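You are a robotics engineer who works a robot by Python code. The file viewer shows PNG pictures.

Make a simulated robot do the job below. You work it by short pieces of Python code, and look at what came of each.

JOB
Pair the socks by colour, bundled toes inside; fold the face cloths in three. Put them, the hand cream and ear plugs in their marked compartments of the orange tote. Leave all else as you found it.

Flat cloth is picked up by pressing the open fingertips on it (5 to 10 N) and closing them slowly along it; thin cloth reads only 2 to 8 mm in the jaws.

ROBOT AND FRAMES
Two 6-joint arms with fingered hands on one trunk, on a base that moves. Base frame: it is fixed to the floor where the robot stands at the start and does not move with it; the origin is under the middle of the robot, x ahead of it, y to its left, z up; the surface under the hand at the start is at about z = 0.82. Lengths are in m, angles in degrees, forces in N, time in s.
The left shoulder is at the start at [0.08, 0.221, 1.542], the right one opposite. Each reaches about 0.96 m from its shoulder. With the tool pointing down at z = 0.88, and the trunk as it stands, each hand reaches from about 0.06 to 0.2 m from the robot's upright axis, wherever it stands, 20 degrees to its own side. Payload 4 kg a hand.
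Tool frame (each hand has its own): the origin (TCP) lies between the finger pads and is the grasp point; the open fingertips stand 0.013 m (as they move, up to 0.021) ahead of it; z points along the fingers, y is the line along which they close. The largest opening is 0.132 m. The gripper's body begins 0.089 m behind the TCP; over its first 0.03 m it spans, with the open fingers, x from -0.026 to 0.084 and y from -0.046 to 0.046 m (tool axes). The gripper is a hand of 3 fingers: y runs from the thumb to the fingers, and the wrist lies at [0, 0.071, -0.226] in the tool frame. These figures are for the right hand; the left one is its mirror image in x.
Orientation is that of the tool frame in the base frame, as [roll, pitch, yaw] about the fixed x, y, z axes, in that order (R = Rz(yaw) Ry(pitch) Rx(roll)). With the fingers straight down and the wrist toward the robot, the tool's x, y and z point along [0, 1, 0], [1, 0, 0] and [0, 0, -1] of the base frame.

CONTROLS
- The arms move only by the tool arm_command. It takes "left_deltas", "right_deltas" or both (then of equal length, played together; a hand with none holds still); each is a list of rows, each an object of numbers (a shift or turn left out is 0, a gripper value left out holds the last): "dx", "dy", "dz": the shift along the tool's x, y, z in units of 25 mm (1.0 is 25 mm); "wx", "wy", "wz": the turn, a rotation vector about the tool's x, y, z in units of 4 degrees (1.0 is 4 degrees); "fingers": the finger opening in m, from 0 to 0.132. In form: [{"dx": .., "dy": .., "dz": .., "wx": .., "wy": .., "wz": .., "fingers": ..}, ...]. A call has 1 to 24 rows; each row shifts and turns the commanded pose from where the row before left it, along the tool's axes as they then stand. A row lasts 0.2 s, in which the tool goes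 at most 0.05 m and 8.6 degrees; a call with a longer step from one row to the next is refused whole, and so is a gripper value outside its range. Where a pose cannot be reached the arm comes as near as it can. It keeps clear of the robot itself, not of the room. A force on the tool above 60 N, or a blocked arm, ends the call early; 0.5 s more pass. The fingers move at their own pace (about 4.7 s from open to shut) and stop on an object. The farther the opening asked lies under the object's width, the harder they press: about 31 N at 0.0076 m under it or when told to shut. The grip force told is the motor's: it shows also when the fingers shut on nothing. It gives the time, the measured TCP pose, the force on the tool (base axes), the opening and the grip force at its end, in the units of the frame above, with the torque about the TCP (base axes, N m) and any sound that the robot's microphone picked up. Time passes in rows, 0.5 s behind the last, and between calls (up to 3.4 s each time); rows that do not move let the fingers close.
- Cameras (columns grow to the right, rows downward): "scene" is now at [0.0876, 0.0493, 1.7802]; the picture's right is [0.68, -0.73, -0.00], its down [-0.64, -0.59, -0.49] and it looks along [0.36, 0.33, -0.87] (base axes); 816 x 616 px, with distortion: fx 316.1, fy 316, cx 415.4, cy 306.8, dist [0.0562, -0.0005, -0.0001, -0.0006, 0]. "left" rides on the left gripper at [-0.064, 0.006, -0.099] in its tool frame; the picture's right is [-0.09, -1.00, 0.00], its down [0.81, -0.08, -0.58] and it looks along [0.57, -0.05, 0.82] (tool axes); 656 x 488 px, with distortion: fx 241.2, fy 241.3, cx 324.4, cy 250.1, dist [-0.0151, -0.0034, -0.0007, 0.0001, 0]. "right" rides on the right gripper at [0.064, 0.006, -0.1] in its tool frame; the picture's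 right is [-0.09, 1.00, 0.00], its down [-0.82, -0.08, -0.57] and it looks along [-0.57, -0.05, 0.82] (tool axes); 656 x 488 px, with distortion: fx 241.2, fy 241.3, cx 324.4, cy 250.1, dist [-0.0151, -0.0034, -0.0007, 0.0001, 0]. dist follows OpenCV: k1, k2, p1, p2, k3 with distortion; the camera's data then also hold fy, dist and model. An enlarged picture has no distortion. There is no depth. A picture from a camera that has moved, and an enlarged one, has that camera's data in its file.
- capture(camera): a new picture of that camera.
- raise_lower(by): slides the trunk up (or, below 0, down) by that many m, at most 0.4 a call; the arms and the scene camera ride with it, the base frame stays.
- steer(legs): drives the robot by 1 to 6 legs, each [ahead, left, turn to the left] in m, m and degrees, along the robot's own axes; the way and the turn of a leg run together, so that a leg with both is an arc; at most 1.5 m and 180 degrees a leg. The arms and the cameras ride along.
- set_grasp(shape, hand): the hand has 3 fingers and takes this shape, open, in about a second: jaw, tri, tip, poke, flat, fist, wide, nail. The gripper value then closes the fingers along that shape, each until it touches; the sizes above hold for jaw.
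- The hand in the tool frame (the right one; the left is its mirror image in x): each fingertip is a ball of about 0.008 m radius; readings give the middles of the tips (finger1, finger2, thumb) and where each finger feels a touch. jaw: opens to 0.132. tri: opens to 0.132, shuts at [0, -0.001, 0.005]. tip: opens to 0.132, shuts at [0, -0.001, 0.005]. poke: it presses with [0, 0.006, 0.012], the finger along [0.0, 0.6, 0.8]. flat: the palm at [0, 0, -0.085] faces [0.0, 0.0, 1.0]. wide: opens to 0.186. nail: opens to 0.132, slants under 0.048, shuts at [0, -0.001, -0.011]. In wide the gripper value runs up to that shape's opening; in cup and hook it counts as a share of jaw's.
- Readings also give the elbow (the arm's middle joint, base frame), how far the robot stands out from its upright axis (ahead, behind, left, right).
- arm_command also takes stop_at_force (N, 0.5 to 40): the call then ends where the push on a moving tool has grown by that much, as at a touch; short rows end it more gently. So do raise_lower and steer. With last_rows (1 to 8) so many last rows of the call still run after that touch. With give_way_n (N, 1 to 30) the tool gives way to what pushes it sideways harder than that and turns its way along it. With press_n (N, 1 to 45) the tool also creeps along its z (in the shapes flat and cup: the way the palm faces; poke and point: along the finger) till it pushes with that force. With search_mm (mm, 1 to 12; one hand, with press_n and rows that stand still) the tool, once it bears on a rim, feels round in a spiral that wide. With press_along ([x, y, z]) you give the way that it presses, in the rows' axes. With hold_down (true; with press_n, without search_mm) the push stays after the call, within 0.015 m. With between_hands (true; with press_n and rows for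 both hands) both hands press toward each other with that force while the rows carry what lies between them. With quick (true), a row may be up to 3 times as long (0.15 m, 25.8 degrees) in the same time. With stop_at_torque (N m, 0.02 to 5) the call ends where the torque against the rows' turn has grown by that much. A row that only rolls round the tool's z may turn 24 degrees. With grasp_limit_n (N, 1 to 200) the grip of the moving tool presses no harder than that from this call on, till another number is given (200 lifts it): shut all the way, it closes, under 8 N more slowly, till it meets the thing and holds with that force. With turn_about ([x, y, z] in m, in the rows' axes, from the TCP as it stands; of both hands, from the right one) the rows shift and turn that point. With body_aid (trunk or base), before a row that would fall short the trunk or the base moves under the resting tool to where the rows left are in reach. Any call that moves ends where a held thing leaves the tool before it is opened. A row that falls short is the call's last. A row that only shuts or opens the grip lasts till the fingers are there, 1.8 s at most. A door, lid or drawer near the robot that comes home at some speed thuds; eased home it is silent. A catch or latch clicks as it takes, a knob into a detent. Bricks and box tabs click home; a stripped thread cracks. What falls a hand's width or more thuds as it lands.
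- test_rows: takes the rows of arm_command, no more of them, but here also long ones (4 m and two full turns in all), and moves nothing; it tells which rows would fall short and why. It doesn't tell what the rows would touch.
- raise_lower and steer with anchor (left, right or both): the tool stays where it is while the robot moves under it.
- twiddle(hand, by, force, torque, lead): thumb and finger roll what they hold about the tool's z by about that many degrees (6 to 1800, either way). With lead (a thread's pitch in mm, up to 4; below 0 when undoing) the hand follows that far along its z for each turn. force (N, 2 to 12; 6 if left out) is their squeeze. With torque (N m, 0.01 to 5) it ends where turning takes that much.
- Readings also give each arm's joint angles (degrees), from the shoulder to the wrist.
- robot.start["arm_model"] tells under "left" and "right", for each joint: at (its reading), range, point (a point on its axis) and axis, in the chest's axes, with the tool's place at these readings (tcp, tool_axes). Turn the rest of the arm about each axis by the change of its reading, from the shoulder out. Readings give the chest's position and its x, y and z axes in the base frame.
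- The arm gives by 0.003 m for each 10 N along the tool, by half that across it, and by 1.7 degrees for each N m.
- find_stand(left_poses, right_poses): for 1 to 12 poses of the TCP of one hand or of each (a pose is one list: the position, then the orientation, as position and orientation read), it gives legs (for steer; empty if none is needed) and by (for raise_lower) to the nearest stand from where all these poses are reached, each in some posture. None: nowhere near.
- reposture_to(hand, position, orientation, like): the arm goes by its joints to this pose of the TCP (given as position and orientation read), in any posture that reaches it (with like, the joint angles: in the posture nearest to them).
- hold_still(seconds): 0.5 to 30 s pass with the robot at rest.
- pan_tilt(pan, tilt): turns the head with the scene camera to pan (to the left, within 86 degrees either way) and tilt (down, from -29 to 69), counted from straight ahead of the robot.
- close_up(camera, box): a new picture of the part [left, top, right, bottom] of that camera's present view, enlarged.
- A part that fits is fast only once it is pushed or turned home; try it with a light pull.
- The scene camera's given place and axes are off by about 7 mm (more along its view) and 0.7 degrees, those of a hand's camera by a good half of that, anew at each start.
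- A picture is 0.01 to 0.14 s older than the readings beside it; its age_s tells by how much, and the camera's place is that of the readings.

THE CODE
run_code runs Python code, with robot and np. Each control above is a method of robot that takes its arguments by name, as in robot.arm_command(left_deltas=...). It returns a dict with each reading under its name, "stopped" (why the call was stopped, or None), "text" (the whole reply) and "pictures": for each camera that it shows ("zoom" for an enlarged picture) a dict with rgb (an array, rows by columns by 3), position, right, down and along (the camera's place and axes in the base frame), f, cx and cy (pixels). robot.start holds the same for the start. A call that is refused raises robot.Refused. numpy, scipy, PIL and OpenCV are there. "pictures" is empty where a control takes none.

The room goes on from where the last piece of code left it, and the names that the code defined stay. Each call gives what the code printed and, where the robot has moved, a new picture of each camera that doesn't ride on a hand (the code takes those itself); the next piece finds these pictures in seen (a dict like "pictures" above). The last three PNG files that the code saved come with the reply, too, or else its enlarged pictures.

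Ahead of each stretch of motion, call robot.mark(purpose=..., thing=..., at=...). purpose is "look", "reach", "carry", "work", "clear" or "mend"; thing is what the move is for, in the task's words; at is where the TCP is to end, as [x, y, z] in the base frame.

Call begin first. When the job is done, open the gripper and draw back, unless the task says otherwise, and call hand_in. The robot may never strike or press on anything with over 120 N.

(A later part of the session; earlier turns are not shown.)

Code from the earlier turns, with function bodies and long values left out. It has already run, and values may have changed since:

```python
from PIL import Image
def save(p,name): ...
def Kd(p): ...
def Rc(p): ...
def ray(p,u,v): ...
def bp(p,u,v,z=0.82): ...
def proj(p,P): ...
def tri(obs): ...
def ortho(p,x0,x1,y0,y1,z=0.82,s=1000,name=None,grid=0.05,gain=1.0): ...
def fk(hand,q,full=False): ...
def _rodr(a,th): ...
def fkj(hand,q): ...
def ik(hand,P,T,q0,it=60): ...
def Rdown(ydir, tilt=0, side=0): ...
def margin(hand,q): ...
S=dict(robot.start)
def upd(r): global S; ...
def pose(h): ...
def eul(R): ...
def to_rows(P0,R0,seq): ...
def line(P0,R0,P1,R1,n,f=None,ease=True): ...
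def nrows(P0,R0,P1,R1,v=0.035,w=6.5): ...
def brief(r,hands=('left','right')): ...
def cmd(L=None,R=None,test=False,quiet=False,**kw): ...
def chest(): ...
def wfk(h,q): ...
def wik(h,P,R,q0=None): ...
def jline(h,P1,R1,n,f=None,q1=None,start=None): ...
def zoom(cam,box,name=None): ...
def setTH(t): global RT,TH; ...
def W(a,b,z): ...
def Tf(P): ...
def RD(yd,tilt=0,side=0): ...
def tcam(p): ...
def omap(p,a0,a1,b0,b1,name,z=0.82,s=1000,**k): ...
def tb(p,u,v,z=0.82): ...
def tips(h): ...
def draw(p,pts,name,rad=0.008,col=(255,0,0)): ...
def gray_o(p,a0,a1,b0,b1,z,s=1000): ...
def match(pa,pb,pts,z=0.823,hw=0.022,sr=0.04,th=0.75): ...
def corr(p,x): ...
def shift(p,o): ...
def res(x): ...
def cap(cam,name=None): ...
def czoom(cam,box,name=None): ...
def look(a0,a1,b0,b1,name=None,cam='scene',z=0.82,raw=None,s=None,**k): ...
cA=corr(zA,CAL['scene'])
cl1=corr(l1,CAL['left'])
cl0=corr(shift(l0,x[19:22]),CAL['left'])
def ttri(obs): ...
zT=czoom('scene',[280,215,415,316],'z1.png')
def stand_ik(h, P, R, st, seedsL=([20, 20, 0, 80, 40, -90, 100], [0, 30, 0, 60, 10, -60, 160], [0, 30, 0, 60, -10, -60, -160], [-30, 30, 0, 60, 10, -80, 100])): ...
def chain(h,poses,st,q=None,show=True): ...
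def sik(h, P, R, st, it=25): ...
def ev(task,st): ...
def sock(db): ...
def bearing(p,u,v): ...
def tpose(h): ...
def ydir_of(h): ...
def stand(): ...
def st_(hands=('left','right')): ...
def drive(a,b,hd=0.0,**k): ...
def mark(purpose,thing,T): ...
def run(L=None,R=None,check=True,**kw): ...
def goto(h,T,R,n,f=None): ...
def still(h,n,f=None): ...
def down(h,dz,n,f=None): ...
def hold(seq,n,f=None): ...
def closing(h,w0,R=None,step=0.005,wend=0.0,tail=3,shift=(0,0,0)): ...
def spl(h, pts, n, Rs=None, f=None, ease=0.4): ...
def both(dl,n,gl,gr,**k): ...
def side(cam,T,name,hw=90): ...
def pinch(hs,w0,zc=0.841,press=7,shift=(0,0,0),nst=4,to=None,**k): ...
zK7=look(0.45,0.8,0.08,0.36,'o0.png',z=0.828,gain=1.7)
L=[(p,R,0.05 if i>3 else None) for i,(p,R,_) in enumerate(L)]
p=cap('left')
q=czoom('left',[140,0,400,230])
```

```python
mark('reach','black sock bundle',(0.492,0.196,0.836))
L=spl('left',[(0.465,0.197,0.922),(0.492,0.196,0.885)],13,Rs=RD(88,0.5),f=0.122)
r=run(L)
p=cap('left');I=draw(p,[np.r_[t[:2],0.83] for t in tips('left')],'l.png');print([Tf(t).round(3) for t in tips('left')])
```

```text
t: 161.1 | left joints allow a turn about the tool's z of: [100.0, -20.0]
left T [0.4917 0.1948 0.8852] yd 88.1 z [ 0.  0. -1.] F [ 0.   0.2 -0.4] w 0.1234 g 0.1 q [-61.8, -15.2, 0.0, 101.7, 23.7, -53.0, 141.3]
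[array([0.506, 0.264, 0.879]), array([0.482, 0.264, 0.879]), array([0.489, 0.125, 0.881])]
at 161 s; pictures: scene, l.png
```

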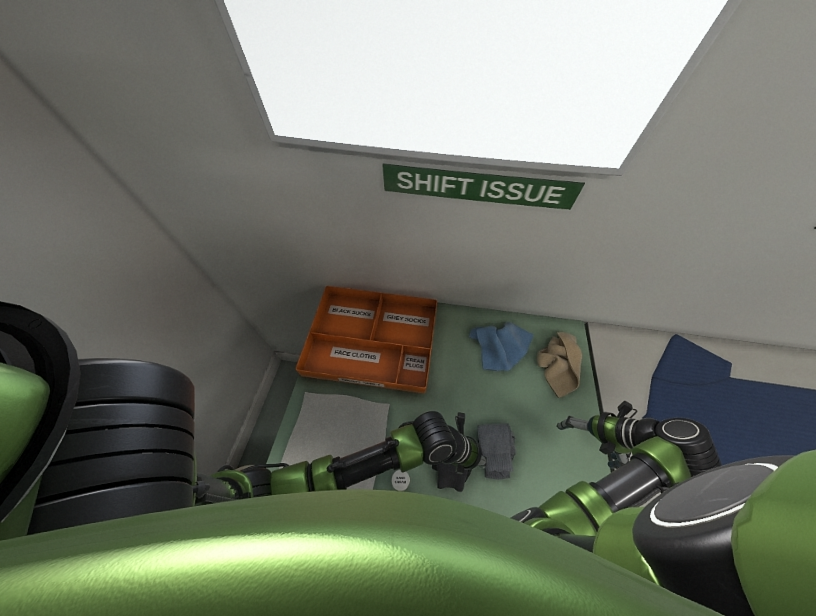

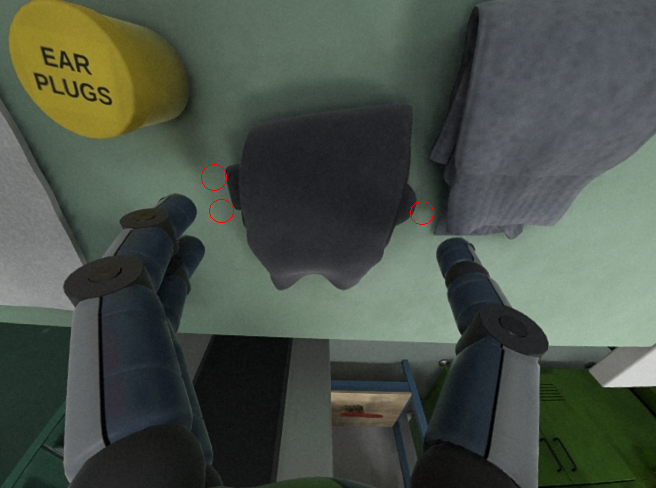

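```python
L=spl('left',[(0.493,0.196,0.835)],5)
L=hold(L,1)+[(L[-1][0],L[-1][1],0.038)]*2
r=run(L,grasp_limit_n=12)
cap('left','l0.png')
mark('carry','black sock bundle',(0.881,0.58,0.842))
r=run(spl('left',[(0.493,0.197,0.875)],4))
cap('left','l.png');side('right',(0.49,0.2,0.86),'z2.png',hw=120)
```

```text
t: 165.1 | left_mean force: [0.0, -0.5, 0.2] | right_mean force: [0.19, -0.03, 0.35] | left joints allow a turn about the tool's z of: [130.0, -20.0]
left T [0.493  0.197  0.8354] yd 88.0 z [ 0.  0. -1.] F [-0.2 -0.4  0.7] w 0.0272 g 1.4 q [-61.3, -13.5, 0.0, 91.8, 27.1, -45.6, 136.0]
t: 166.4 | left joints allow a turn about the tool's z of: [100.0, -20.0]
left T [0.4935 0.197  0.8741] yd 88.1 z [ 0.  0. -1.] F [-0.  -0.2 -0.9] w 0.0275 g 0.1 q [-61.3, -15.0, 0.0, 99.7, 24.7, -51.5, 139.6]
at 167 s; pictures: scene, l0.png, l.png, z2.png
```

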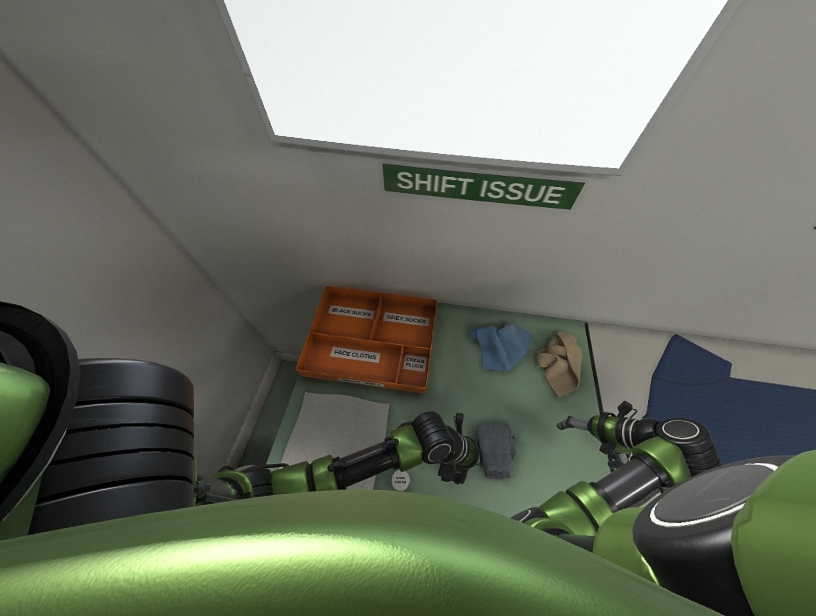

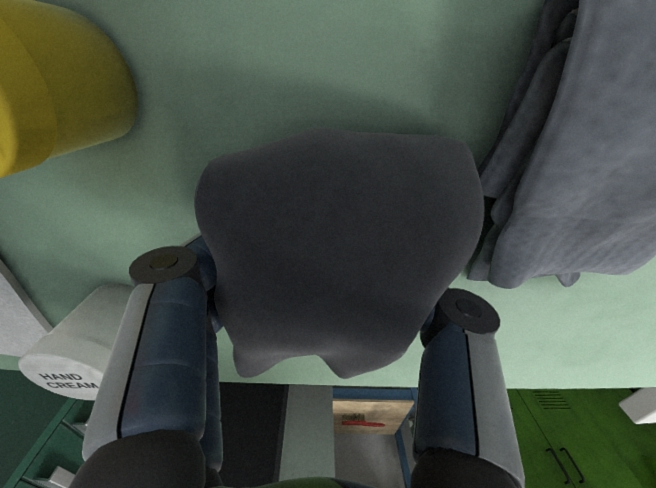

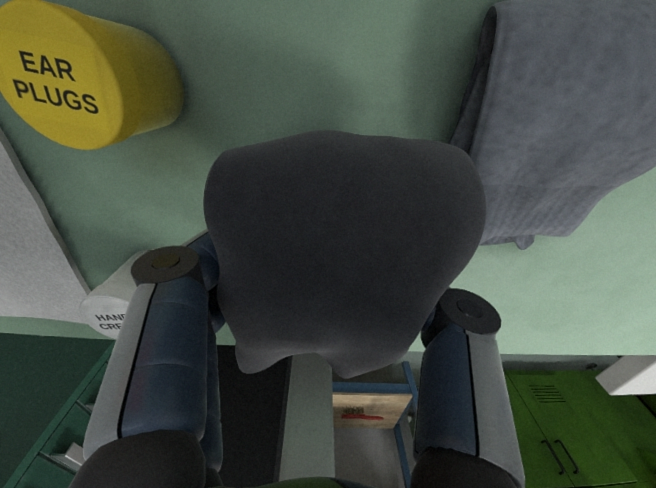

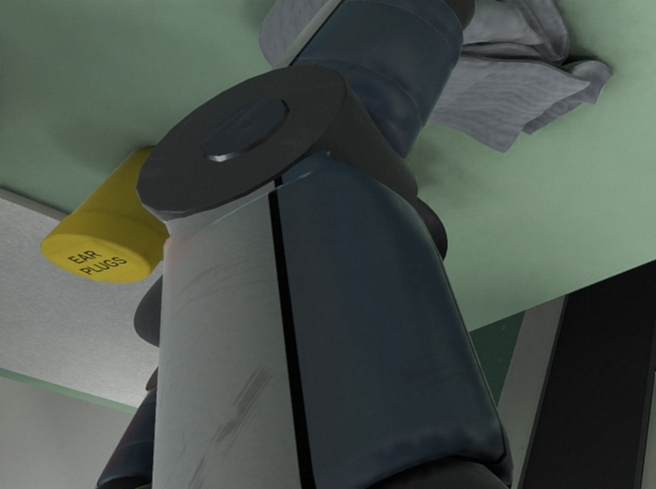

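```python
L=spl('left',[(0.51,0.21,0.925),(0.62,0.33,0.955),(0.80,0.52,0.95),(0.878,0.579,0.925)],22,Rs=RD(93,0,-6))
Rr=still('right',6)+spl('right',[(0.556,0.02,0.925),(0.548,0.074,0.888)],16,Rs=RD(-88,0.5),f=0.118)
r=run(L,Rr)
pl=cap('left','l.png');p=cap('right');I=draw(p,[np.r_[t[:2],0.83] for t in tips('right')],'r.png')
q=look(0.76,1.0,0.4,0.72,raw='z1.png')
```

```text
right hand would fall short: row 17, 18, 19, 20, 21, 22 (row 17: the arm would meet the robot's body; short by 0.012 m and 2.0 degrees; no clear posture reaches the last pose from here; it does with the base 0.0 m ahead and 0.1 to the left; it does with the tool turned by [14.0, 4.0, 0.0] degrees about the base axes; with body_aid the robot looks for a place from which the rows are in reach)
left fingertips at the last pose, as now bent (base frame): [[0.718, 0.797, 0.923], [0.694, 0.791, 0.921], [0.719, 0.753, 0.923]]
right fingertips at the last pose, as now bent (base frame): [[0.543, 0.147, 0.883], [0.519, 0.14, 0.884], [0.496, 0.266, 0.884]]
Traceback (most recent call last):
  File "code60", line 4, in <module>
    r=run(L,Rr)
  File "code18", line 23, in run
    if 'every row is in reach' not in t: print(t);raise RuntimeError('short')
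                                                  ^^^^^^^^^^^^^^^^^^^^^^^^^^^
RuntimeError: short
at 167 s; pictures: scene
```

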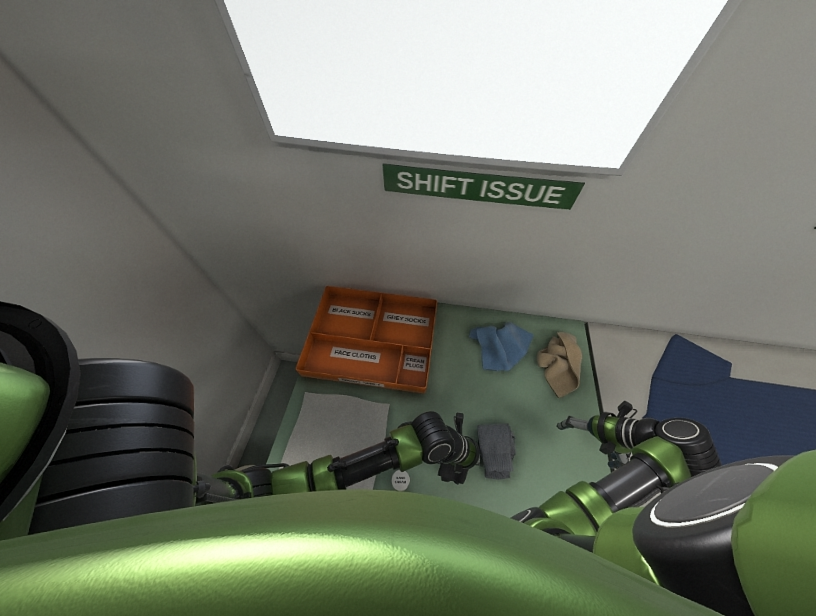

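```python
L=spl('left',[(0.51,0.21,0.925),(0.62,0.33,0.955),(0.80,0.52,0.95),(0.878,0.579,0.92)],21,Rs=RD(93,0,-6))
r=run(L)
pl=cap('left','l.png')
q=look(0.76,1.0,0.4,0.72,raw='z1.png')
```

```text
t: 171.3 | left joints allow a turn about the tool's z of: [260.0, -90.0]
left T [0.8775 0.5797 0.9217] yd 93.2 z [ 0.1   0.01 -0.99] F [-0.1 -0.4 -0.9] w 0.0256 g 0.1 q [16.0, 20.2, 0.0, 66.8, 40.2, -91.3, 74.5]
at 171 s; pictures: scene, l.png, z1.png
```

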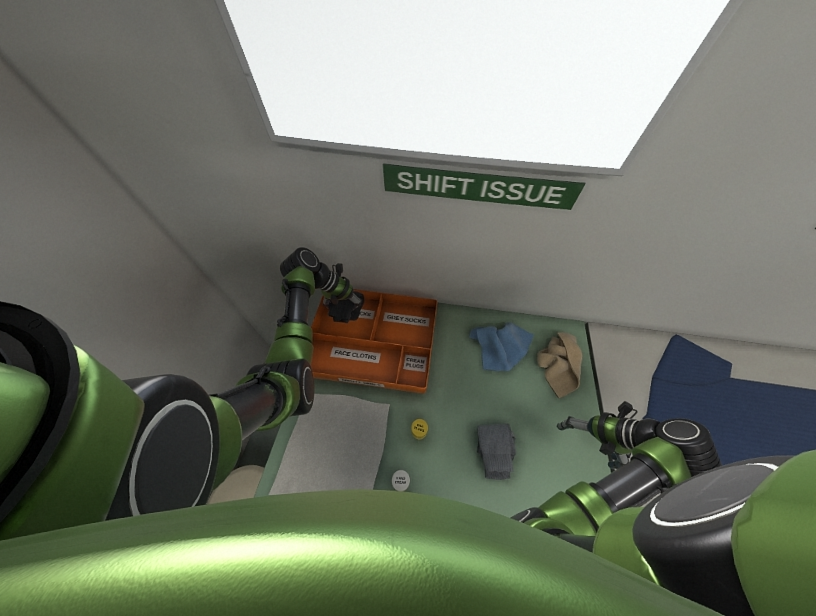

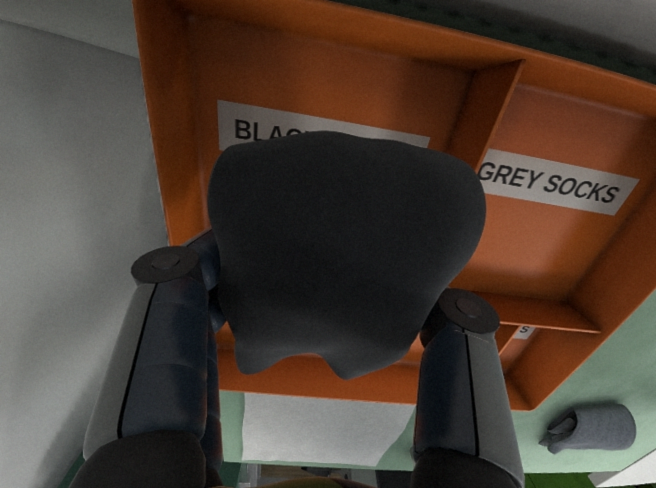

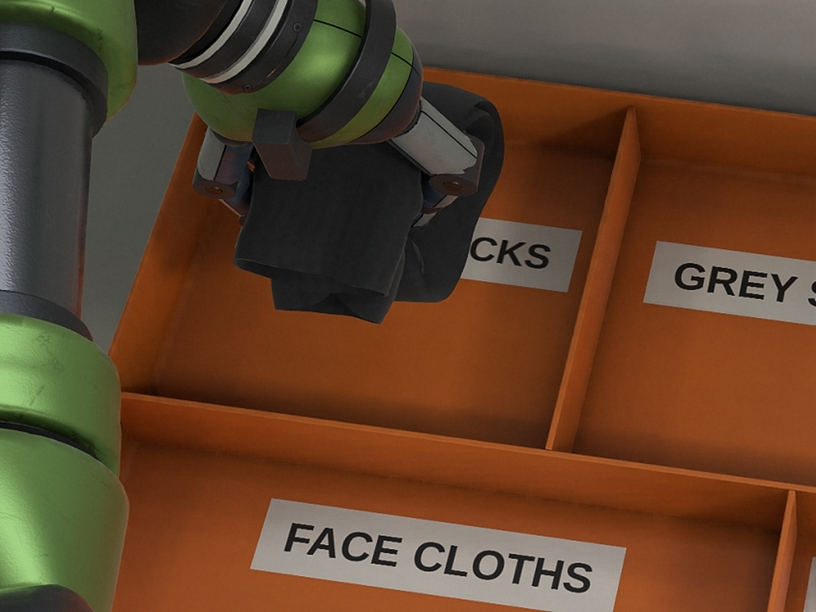

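```python
r=run(spl('left',[(0.882,0.586,0.842)],7,Rs=RD(91,0,-7)))
mark('clear','black sock bundle',(0.88,0.576,0.93))
P1,R1=pose('left')
L=[(P1,R1,0.07)]+line(P1,R1,P1+W(0,-0.009,0),R1,10,0.128,ease=False)
r=run(L)
cap('left','l.png');q=look(0.76,1.0,0.4,0.72,raw='z1.png')
```

```text
t: 173.4 | left joints allow a turn about the tool's z of: [30.0, -90.0]
left T [0.8826 0.5863 0.8419] yd 91.2 z [ 0.12  0.   -0.99] F [-0.3 -0.4 -0.5] w 0.0256 g 0.9 q [16.7, 26.9, 0.0, 42.2, 41.1, -78.5, 60.1]
t: 178.1 | left joints allow a turn about the tool's z of: [40.0, -90.0]
left T [0.8826 0.576  0.8424] yd 90.7 z [ 0.12  0.   -0.99] F [-0.2  0.1 -0.5] w 0.1272 g 0.0 q [15.5, 26.3, 0.0, 43.2, 41.1, -78.6, 60.8]
at 178 s; pictures: scene, l.png, z1.png
```

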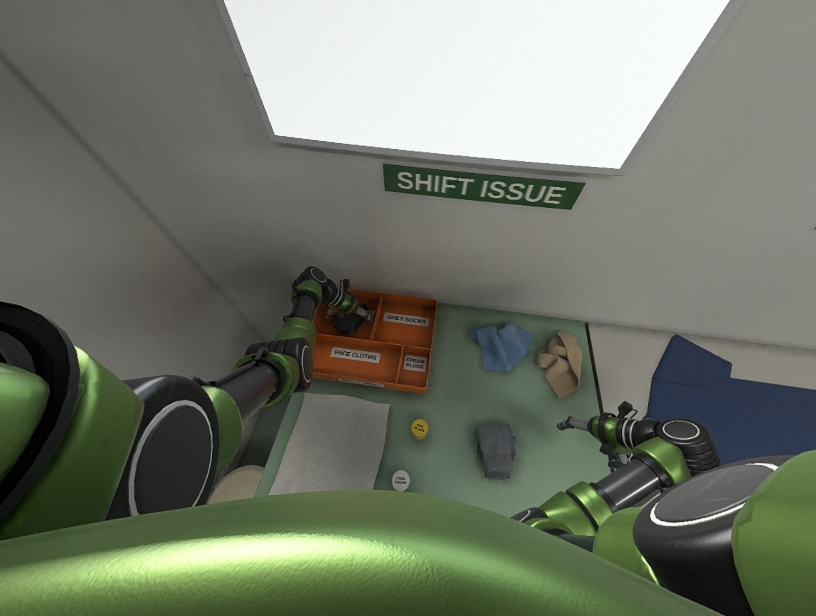

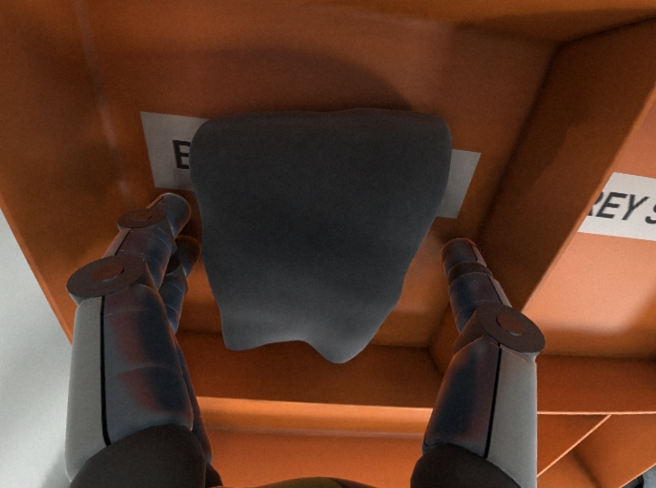

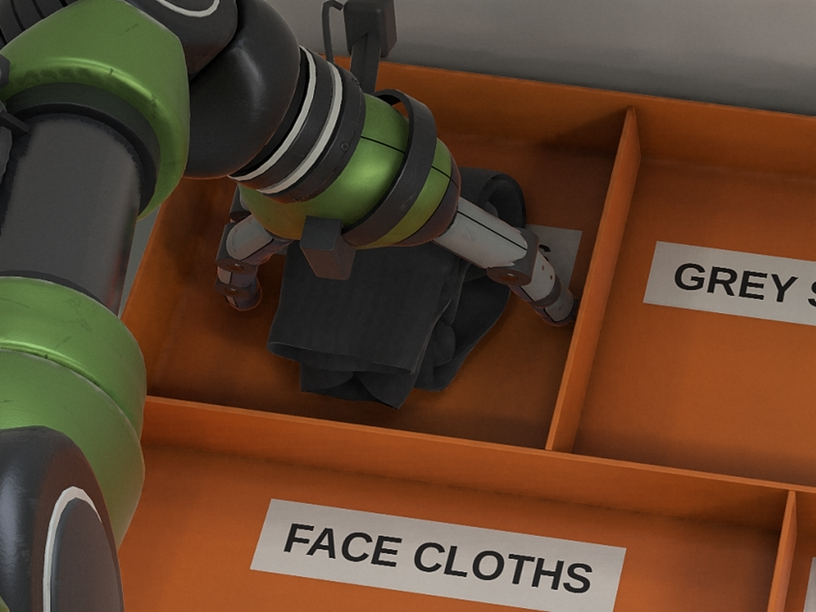

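```python
mark('reach','grey sock bundle',(0.548,0.075,0.835))
L=spl('left',[(0.878,0.576,0.905),(0.82,0.50,0.945),(0.60,0.16,0.935),(0.549,0.075,0.888)],22,Rs=[RD(91,0,-7),RD(91,0,-5),RD(90,0.5),RD(90,0.5)])
L=[(p,R,0.118 if i>8 else None) for i,(p,R,_) in enumerate(L)]
r=run(L)
p=cap('left');I=draw(p,[np.r_[t[:2],0.83] for t in tips('left')],'l.png')
q=look(0.76,1.0,0.45,0.72);Image.fromarray((255*(q['rgb']/255.)**0.6).astype(np.uint8)).save('z1.png')
```

```text
t: 183.7 | left joints allow a turn about the tool's z of: [330.0, -10.0]
left T [0.5505 0.0742 0.8862] yd 90.2 z [ 0.    0.01 -1.  ] F [ 0.1 -0.  -0.6] w 0.1174 g 0.2 q [-63.0, 5.2, 0.0, 81.3, 21.0, -52.0, 145.4]
at 184 s; pictures: scene, l.png, z1.png
```

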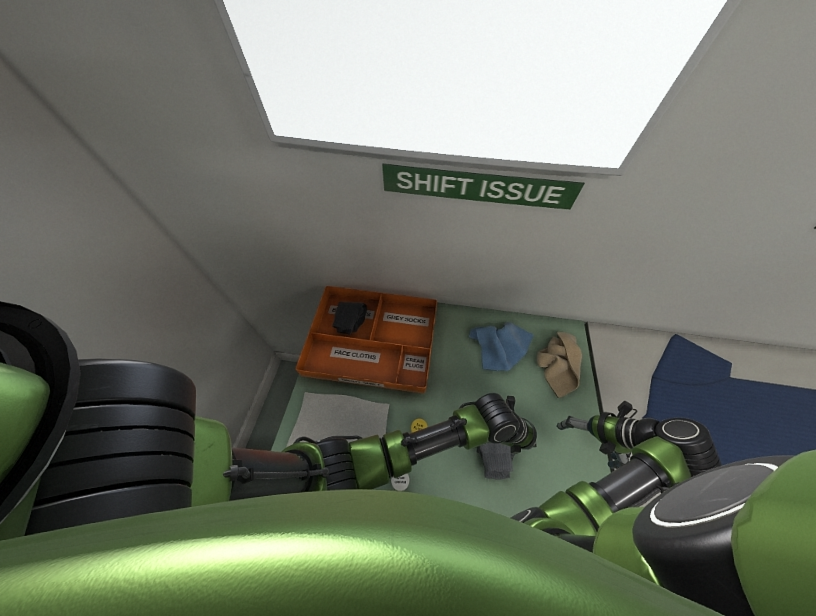

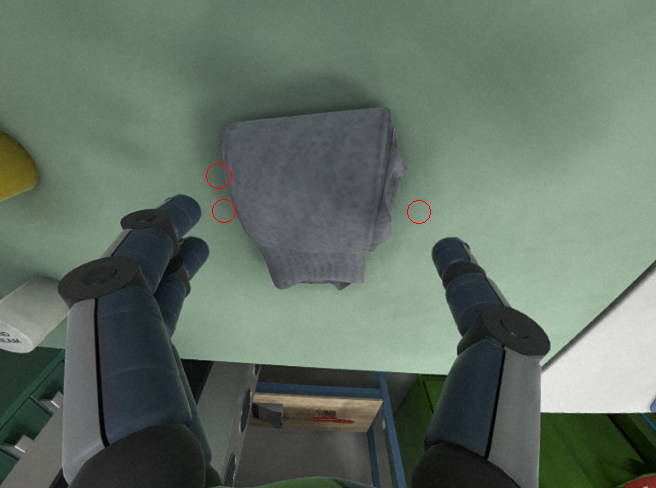

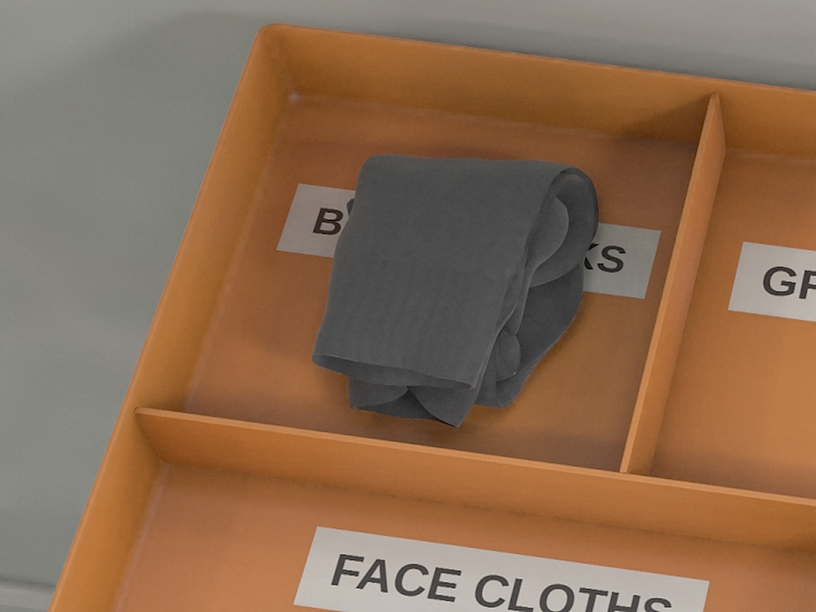

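```python
L=spl('left',[(0.551,0.078,0.86),(0.551,0.078,0.8345)],5)
L=hold(L,1)+[(L[-1][0],L[-1][1],0.038)]*2
r=run(L,grasp_limit_n=12)
mark('carry','grey sock bundle',(0.889,0.39,0.842))
r=run(spl('left',[(0.552,0.079,0.875)],4))
cap('left','l.png');side('right',(0.55,0.08,0.86),'z2.png',hw=150)
```

```text
t: 187.5 | left_mean force: [0.16, -0.28, 0.02] | right_mean force: [-0.06, 0.3, 0.09] | left joints allow a turn about the tool's z of: [130.0, -10.0]
left T [0.5509 0.0784 0.8353] yd 90.2 z [ 0.    0.01 -1.  ] F [ 0.2 -0.1  0.1] w 0.0294 g 1.6 q [-62.7, 6.8, 0.0, 70.5, 24.4, -43.6, 140.2]
t: 189.0 | left joints allow a turn about the tool's z of: [330.0, -10.0]
left T [0.5525 0.0796 0.8744] yd 90.2 z [ 0.    0.01 -1.  ] F [ 0.4 -0.2 -0.7] w 0.027 g 0.3 q [-62.5, 5.0, 0.0, 79.6, 21.9, -50.4, 143.7]
at 189 s; pictures: scene, l.png, z2.png
```

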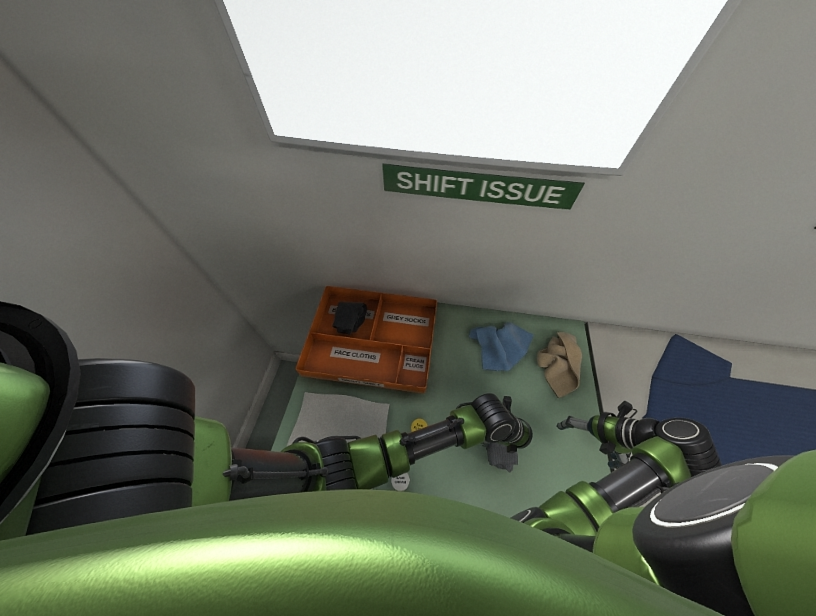

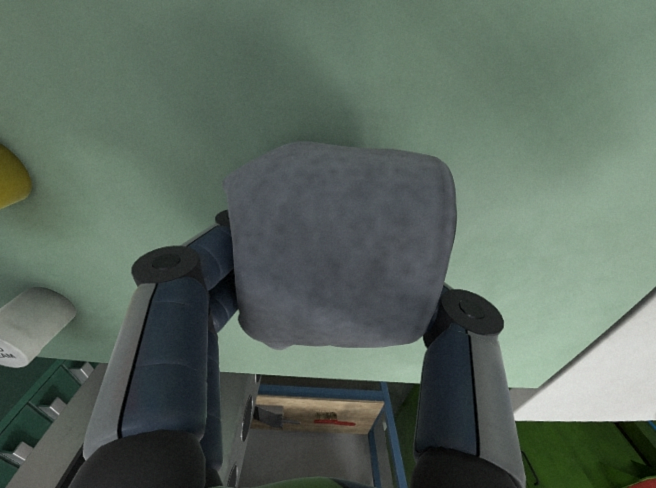

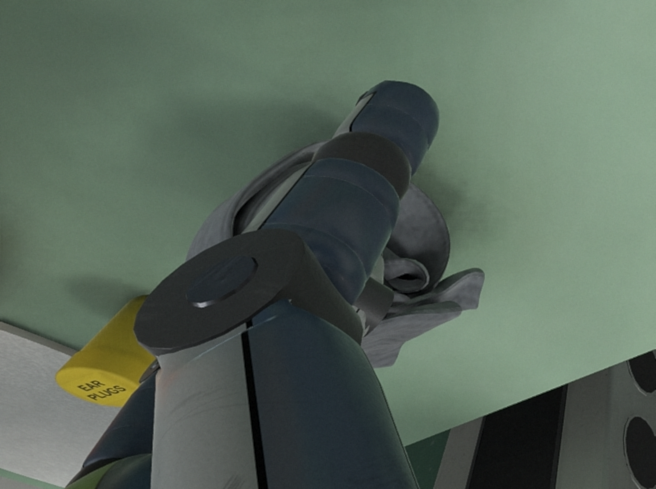

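```python
L=spl('left',[(0.57,0.095,0.925),(0.68,0.20,0.955),(0.82,0.335,0.955),(0.888,0.388,0.925)],20,Rs=RD(91,0,-7))
r=run(L)
pl=cap('left','l.png')
q=look(0.76,1.0,0.25,0.55,raw='z1.png')
```

```text
t: 193.8 | left joints allow a turn about the tool's z of: [280.0, -70.0]
left T [0.8878 0.3877 0.9245] yd 91.0 z [ 0.12 -0.   -0.99] F [-0.  -0.2 -0.7] w 0.027 g 0.7 q [-5.8, 18.9, 0.0, 69.2, 40.0, -78.7, 89.6]
at 194 s; pictures: scene, l.png, z1.png
```

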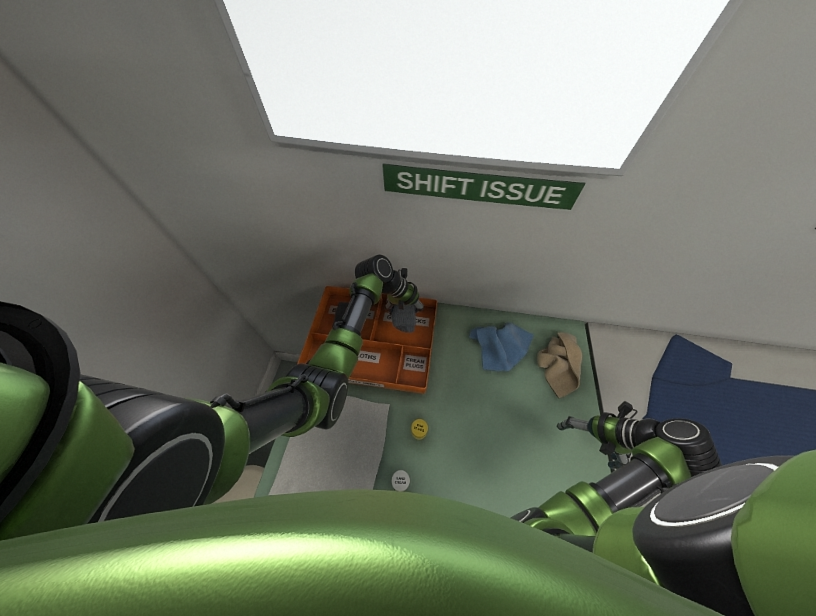

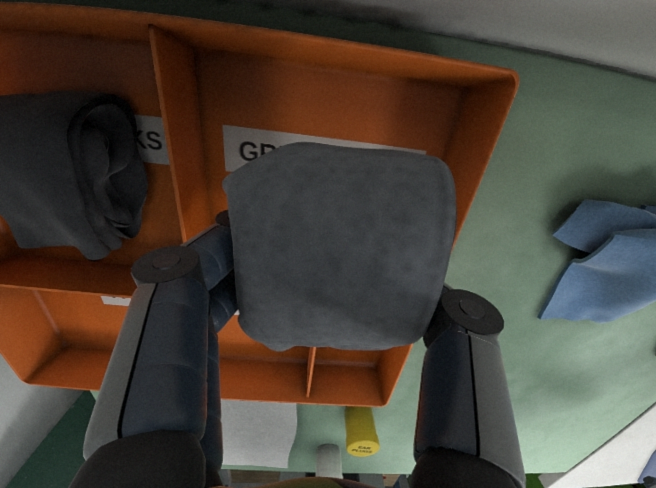

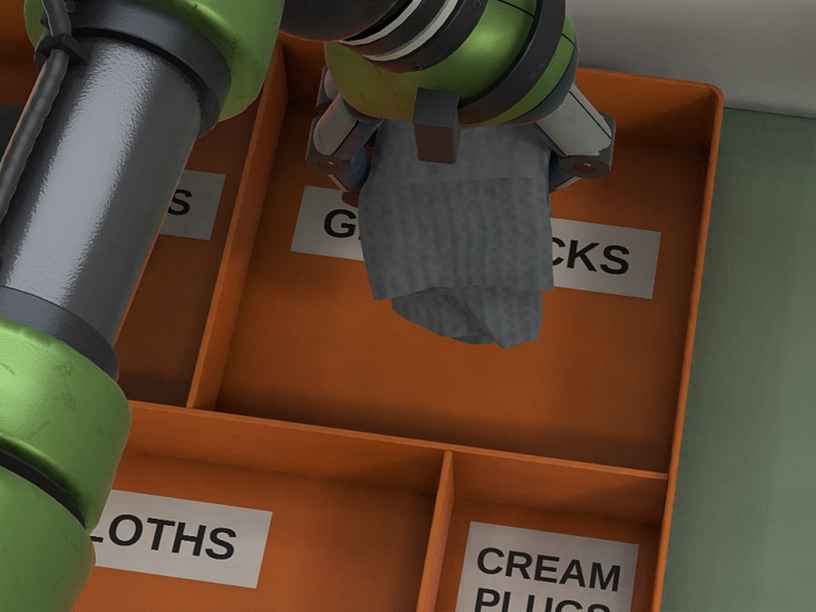

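```python
r=run(spl('left',[(0.886,0.387,0.87),(0.893,0.386,0.842)],7,Rs=RD(90,0,-8)))
mark('clear','grey sock bundle',(0.885,0.385,0.93))
P1,R1=pose('left')
r=run([(P1,R1,0.122)]*2)
cap('left','l.png');q=look(0.76,1.0,0.25,0.55,raw='z1.png')
```

```text
t: 195.5 | left joints allow a turn about the tool's z of: [40.0, -70.0]
left T [0.8931 0.3862 0.8427] yd 89.9 z [ 0.14  0.   -0.99] F [-0.5 -0.2  0.1] w 0.027 g 0.3 q [-6.1, 24.4, 0.0, 46.4, 43.5, -65.5, 76.3]
t: 197.0 | left_mean force: [0.02, -0.14, 0.05] | right_mean force: [-0.06, 0.35, 0.12] | left joints allow a turn about the tool's z of: [40.0, -70.0]
left T [0.893  0.3857 0.8421] yd 89.9 z [ 0.14  0.   -0.99] F [ 0.2 -0.  -0.3] w 0.1216 g 0.0 q [-6.1, 24.5, 0.0, 46.0, 43.6, -65.3, 76.1]
at 197 s; pictures: scene, l.png, z1.png
```

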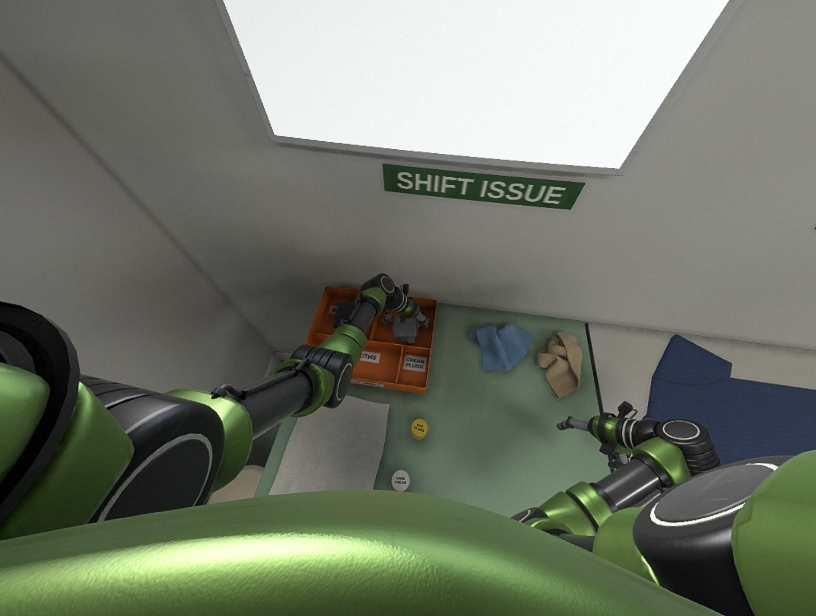

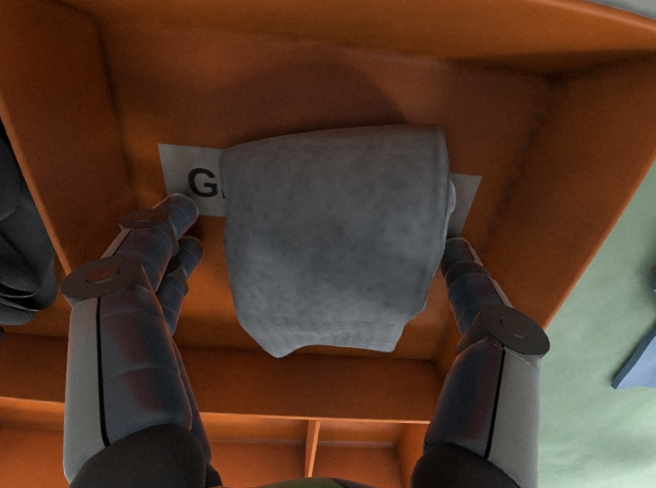

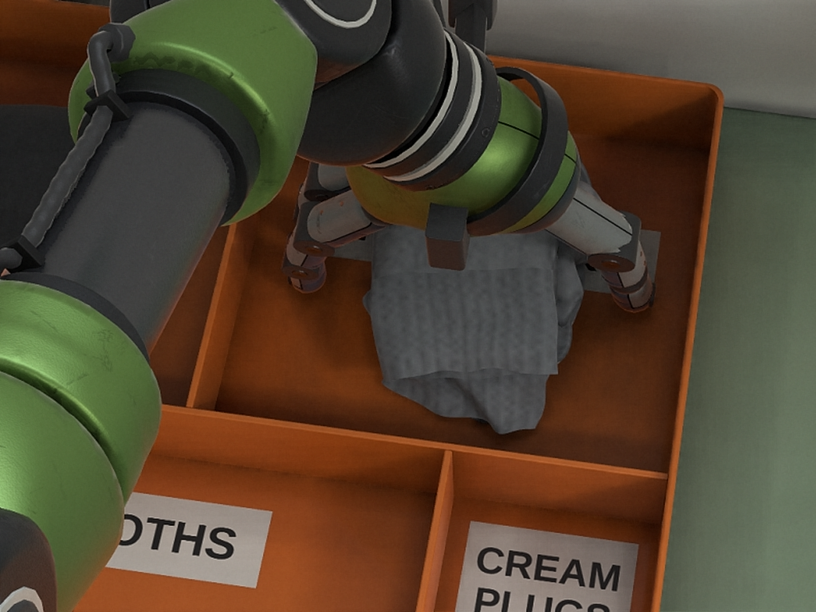

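```python
sc=cap('scene')
print('corner',tb(sc,281,359,0).round(3),tb(sc,245,440,0).round(3))
print('stool',[tb(sc,262,468,z).round(3) for z in(0.3,0.45,0.6)])
print('stool A',[tb(cA,25,462,z).round(3) for z in(0.3,0.45,0.6)],[tb(cA,62,470,z).round(3) for z in(0.3,0.45,0.6)])
print('stool l1',[tb(cl1,85,60,z).round(3) for z in(0.3,0.45,0.6)])
czoom('scene',[190,340,330,500],'z1.png')
def foldtask(bs,an,af,near):
    far='right' if near=='left' else 'left';T=[]
    for h,a in((near,an),(far,af)):
        sg=1 if h=='left' else -1
        # lean>0: fingers point toward +b
        for b,z,ln in bs: T.append((h,(a,b,z),Rdown(90*sg,ln*sg)))
    return T
bs=[(0.415,0.835,0),(0.47,0.9,-20),(0.515,0.855,-35),(0.63,0.835,0),(0.57,0.9,20),(0.51,0.865,35)]
for near in('left','right'):
  for a,b in((0.05,0.45),(0.10,0.45),(0.10,0.40),(0.16,0.37),(0.22,0.37)):
    for ch in(1.48,1.54):
        st=(a,b,0,ch);print(near,st,[int(sik(h,P,R,st)[0]) for h,P,R in foldtask(bs,0.39,0.575,near)])
```

```text
corner [0.994 1.154 0.   ] [0.547 1.172 0.   ]
stool [array([0.427, 0.912, 0.3  ]), array([0.422, 0.85 , 0.45 ]), array([0.417, 0.788, 0.6  ])]
stool A [array([0.432, 1.007, 0.3  ]), array([0.398, 0.918, 0.45 ]), array([0.365, 0.829, 0.6  ])] [array([0.427, 0.93 , 0.3  ]), array([0.394, 0.849, 0.45 ]), array([0.361, 0.768, 0.6  ])]
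stool l1 [array([0.281, 1.076, 0.3  ]), array([0.333, 0.968, 0.45 ]), array([0.384, 0.86 , 0.6  ])]
left (0.05, 0.45, 0, 1.48) [47, 34, 21, 22, 22, 24, 37, 29, 38, 40, 46, 39]
left (0.05, 0.45, 0, 1.54) [55, 39, 24, 29, 31, 34, 46, 40, -4, -5, 52, 37]
left (0.1, 0.45, 0, 1.48) [43, 31, 20, 23, 25, 24, 36, 27, 35, 55, 47, 40]
left (0.1, 0.45, 0, 1.54) [52, 42, 23, 30, 34, 34, 45, 37, 34, 34, 52, 42]
left (0.1, 0.4, 0, 1.48) [40, 26, 8, 14, 22, 25, 41, 30, 36, 42, 52, 47]
left (0.1, 0.4, 0, 1.54) [48, 31, 12, 22, 31, 34, 50, 41, -3, -5, 58, 49]
left (0.16, 0.37, 0, 1.48) [33, 19, -8, 7, 17, 28, 45, 31, 30, 45, 57, 53]
left (0.16, 0.37, 0, 1.54) [38, 24, 0, 15, 28, 37, 53, 39, 18, 23, 63, 55]
left (0.22, 0.37, 0, 1.48) [29, 17, -33, 3, 14, 22, 47, 30, 24, 36, 52, 58]
left (0.22, 0.37, 0, 1.54) [32, 22, -17, 11, 22, 23, 55, 33, 25, 44, 61, 60]
right (0.05, 0.45, 0, 1.48) [41, 27, 28, 38, 45, 46, 43, 30, 25, 25, 21, 29]
right (0.05, 0.45, 0, 1.54) [49, 37, 28, 45, 56, 48, 48, 36, 29, 33, 31, 41]
right (0.1, 0.45, 0, 1.48) [39, 28, 22, 32, 39, 45, 43, 30, 23, 23, 20, 26]
right (0.1, 0.45, 0, 1.54) [47, 33, 22, 38, 51, 48, 51, 35, 27, 31, 29, 37]
right (0.1, 0.4, 0, 1.48) [42, 26, 19, 29, 44, 48, 38, 24, 17, 18, 17, 24]
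right (0.1, 0.4, 0, 1.54) [51, 28, 19, 35, 56, 52, 47, 29, 21, 27, 27, 35]
right (0.16, 0.37, 0, 1.48) [38, 15, 10, 18, 35, 45, 36, 19, 10, 14, 15, 23]
right (0.16, 0.37, 0, 1.54) [44, 17, 11, 23, 45, 48, 44, 24, 14, 22, 25, 33]
right (0.22, 0.37, 0, 1.48) [24, 6, 3, 8, 22, 40, 39, 19, 7, 12, 16, 23]
right (0.22, 0.37, 0, 1.54) [29, 7, 3, 11, 31, 44, 46, 24, 11, 20, 26, 33]
at 197 s; pictures: z1.png
```

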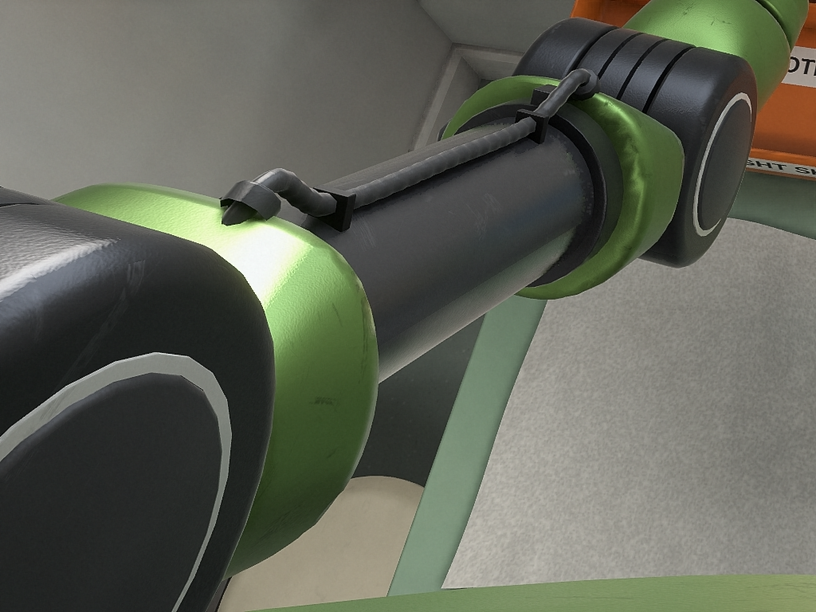

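```python
mark('reach','ear plugs',(0.556,0.2945,0.868))
L=spl('left',[(0.885,0.386,0.905),(0.82,0.37,0.945),(0.63,0.315,0.935),(0.557,0.295,0.905)],17,Rs=[RD(90,0,-8),RD(90,0,-6),RD(90,1),RD(90,1)])
L=[(p,R,0.066 if i>4 else None) for i,(p,R,_) in enumerate(L)]
r=run(L)
pl=czoom('left',[200,60,460,300],'l.png')
qT=look(0.64,1.0,0.26,0.72,raw='z1.png')
qP=czoom('scene',[400,340,450,410],'z2.png')
```

```text
t: 201.1 | left joints allow a turn about the tool's z of: [70.0, -30.0]
left T [0.5567 0.2948 0.9044] yd 90.0 z [ 0.    0.02 -1.  ] F [ 0.2 -0.3 -0.8] w 0.0656 g 0.1 q [-37.7, -20.7, 0.0, 109.4, 32.7, -66.2, 120.4]
at 201 s; pictures: scene, l.png, z1.png, z2.png
```

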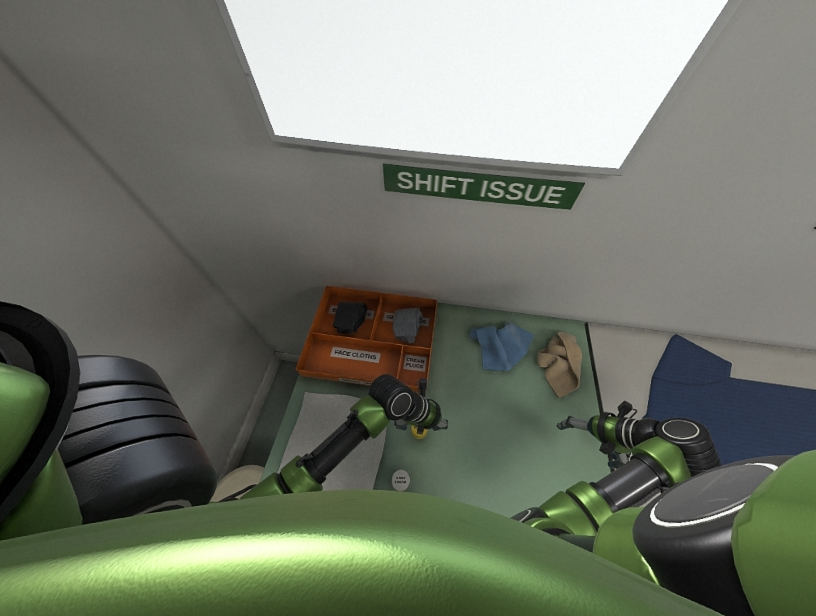

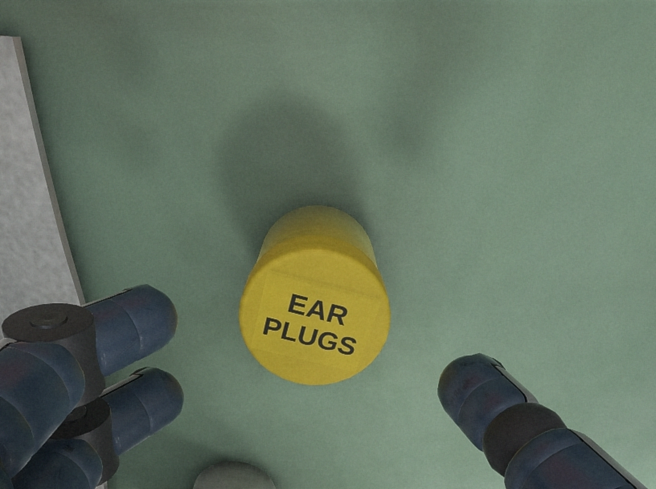

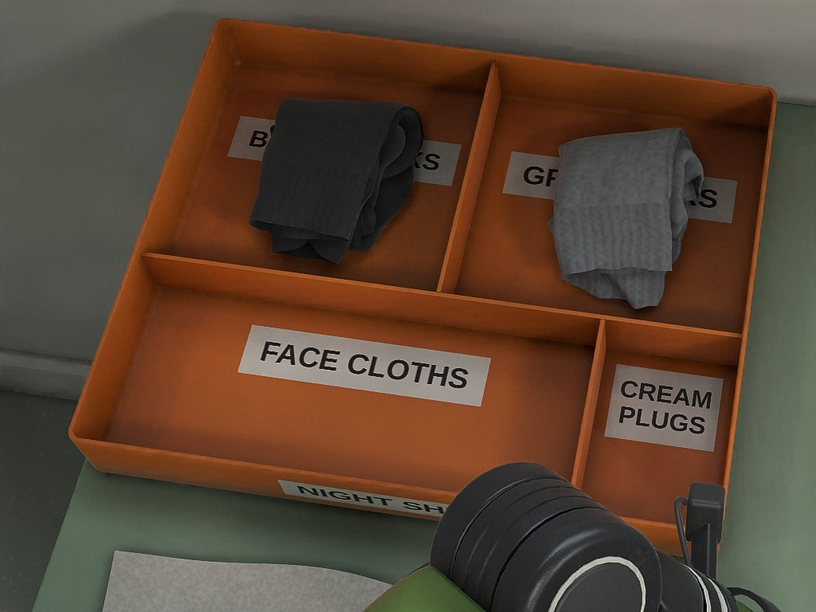

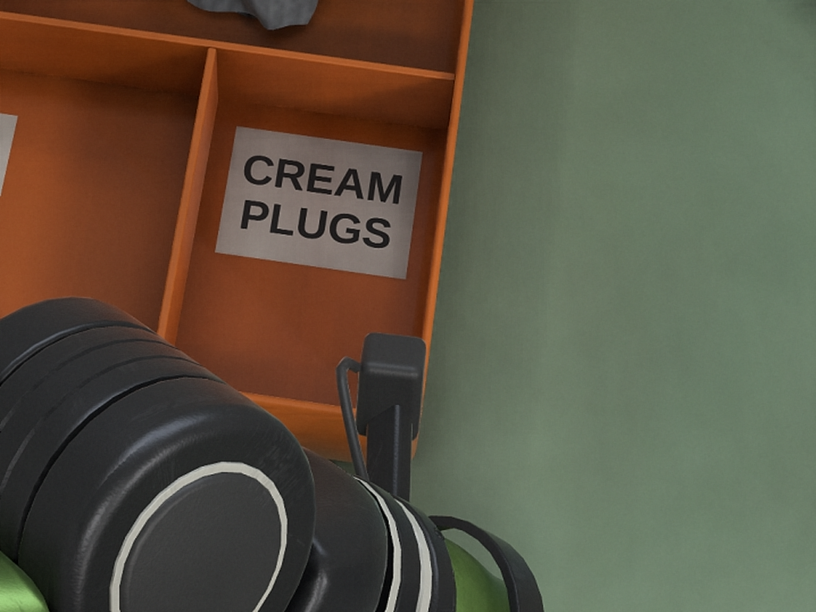

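```python
uvs=proj(zK7,W(0.565,0.2945,0.828))
print('plugs',ttri([(pl,314,317),(zK7,*proj(zK7,W(0.5645,0.2945,0.828))[0])]))
for z in(0.868,0.872): print(z,tb(pl,314,317,z).round(4),np.linalg.norm(tb(pl,239,317,z)-tb(pl,390,317,z)))
print('rim',ttri([(qT,778,91),(cl0,269,323)]),ttri([(qT,778,91),(zT,727,123)]))
print('div',ttri([(qT,603,321),(zT,529,337)]),ttri([(qT,493,63),(zT,432,101)]),ttri([(qT,142,254),(zT,52,275)]))
for z in(0.868,0.874):
    print(z,[tb(qP,*uv,z).round(3)[:2] for uv in[(216,54),(453,82),(425,340),(172,335),(300,400)]],[tb(qT,*uv,z).round(3)[:2] for uv in[(76,436),(144,258),(600,322),(572,480),(300,463)]])
print('floor',[tb(qP,*uv,0.823).round(3)[:2] for uv in[(220,95),(445,129)]])
```

```text
plugs (array([0.5571, 0.2946, 0.8666]), array([0., 0.]))
0.868 [0.5578 0.2946 0.868 ] 0.04599112348564016
0.872 [0.5598 0.2948 0.872 ] 0.04460892659217415
rim (array([0.9706, 0.2866, 0.8788]), array([0.001, 0.001])) (array([0.9739, 0.2866, 0.8751]), array([0.0004, 0.0004]))
div (array([0.7932, 0.3789, 0.8624]), array([0.0003, 0.0003])) (array([0.9792, 0.486 , 0.858 ]), array([0.0002, 0.0002])) (array([0.7995, 0.6823, 0.8575]), array([0.0002, 0.0002]))
0.868 [array([0.79 , 0.377]), array([0.791, 0.291]), array([0.695, 0.29 ]), array([0.685, 0.375]), array([0.668, 0.329])] [array([0.671, 0.68 ]), array([0.792, 0.676]), array([0.79, 0.38]), array([0.686, 0.38 ]), array([0.673, 0.543])]
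0.874 [array([0.787, 0.376]), array([0.789, 0.291]), array([0.693, 0.29 ]), array([0.683, 0.375]), array([0.666, 0.329])] [array([0.669, 0.677]), array([0.789, 0.674]), array([0.787, 0.379]), array([0.684, 0.38 ]), array([0.671, 0.541])]
floor [array([0.794, 0.377]), array([0.792, 0.291])]
at 201 s; pictures: none, as the robot has not moved
```

```python
L=spl('left',[(0.5575,0.2946,0.8665)],5,f=0.058)
L=hold(L,1)+[(L[-1][0],L[-1][1],0.0)]
r=run(L,grasp_limit_n=10)
print(S['left_fingertips'])
mark('carry','ear plugs',(0.757,0.341,0.877))
r=run(spl('left',[(0.562,0.296,0.915),(0.62,0.31,0.948),(0.73,0.337,0.945),(0.757,0.341,0.915)],15))
pl=cap('left','l.png');czoom('scene',[385,330,450,400],'z2.png')
```

```text
t: 203.9 | left_mean force: [0.33, -0.36, -0.12] | left_touch: [[-0.0096, 0.0218, 0.006], [0.0103, 0.0224, 0.0052], [-0.0006, -0.0208, 0.004]] | right_mean force: [-0.25, 0.11, 0.17] | left joints allow a turn about the tool's z of: [90.0, -30.0]
left T [0.5572 0.2942 0.867 ] yd 90.0 z [ 0.    0.02 -1.  ] F [-0.  -0.6 -0.4] w 0.0394 g 10.6 q [-37.7, -19.5, 0.0, 102.2, 34.4, -61.2, 116.6]
[[-0.0112, 0.0268, 0.0048], [0.0124, 0.0273, 0.0045], [-0.0003, -0.0284, 0.0042]]
t: 208.2 | left_touch: [[-0.0099, 0.0222, 0.0046], [0.0092, 0.0219, 0.0055], [0.0001, -0.0213, 0.0035]] | left joints allow a turn about the tool's z of: [60.0, -60.0]
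left T [0.7566 0.3409 0.9141] yd 90.0 z [ 0.    0.02 -1.  ] F [-0.2 -0.3 -0.7] w 0.0394 g 9.9 q [-14.6, 3.8, 0.0, 87.9, 37.8, -82.0, 102.5]
at 208 s; pictures: scene, l.png, z2.png
```

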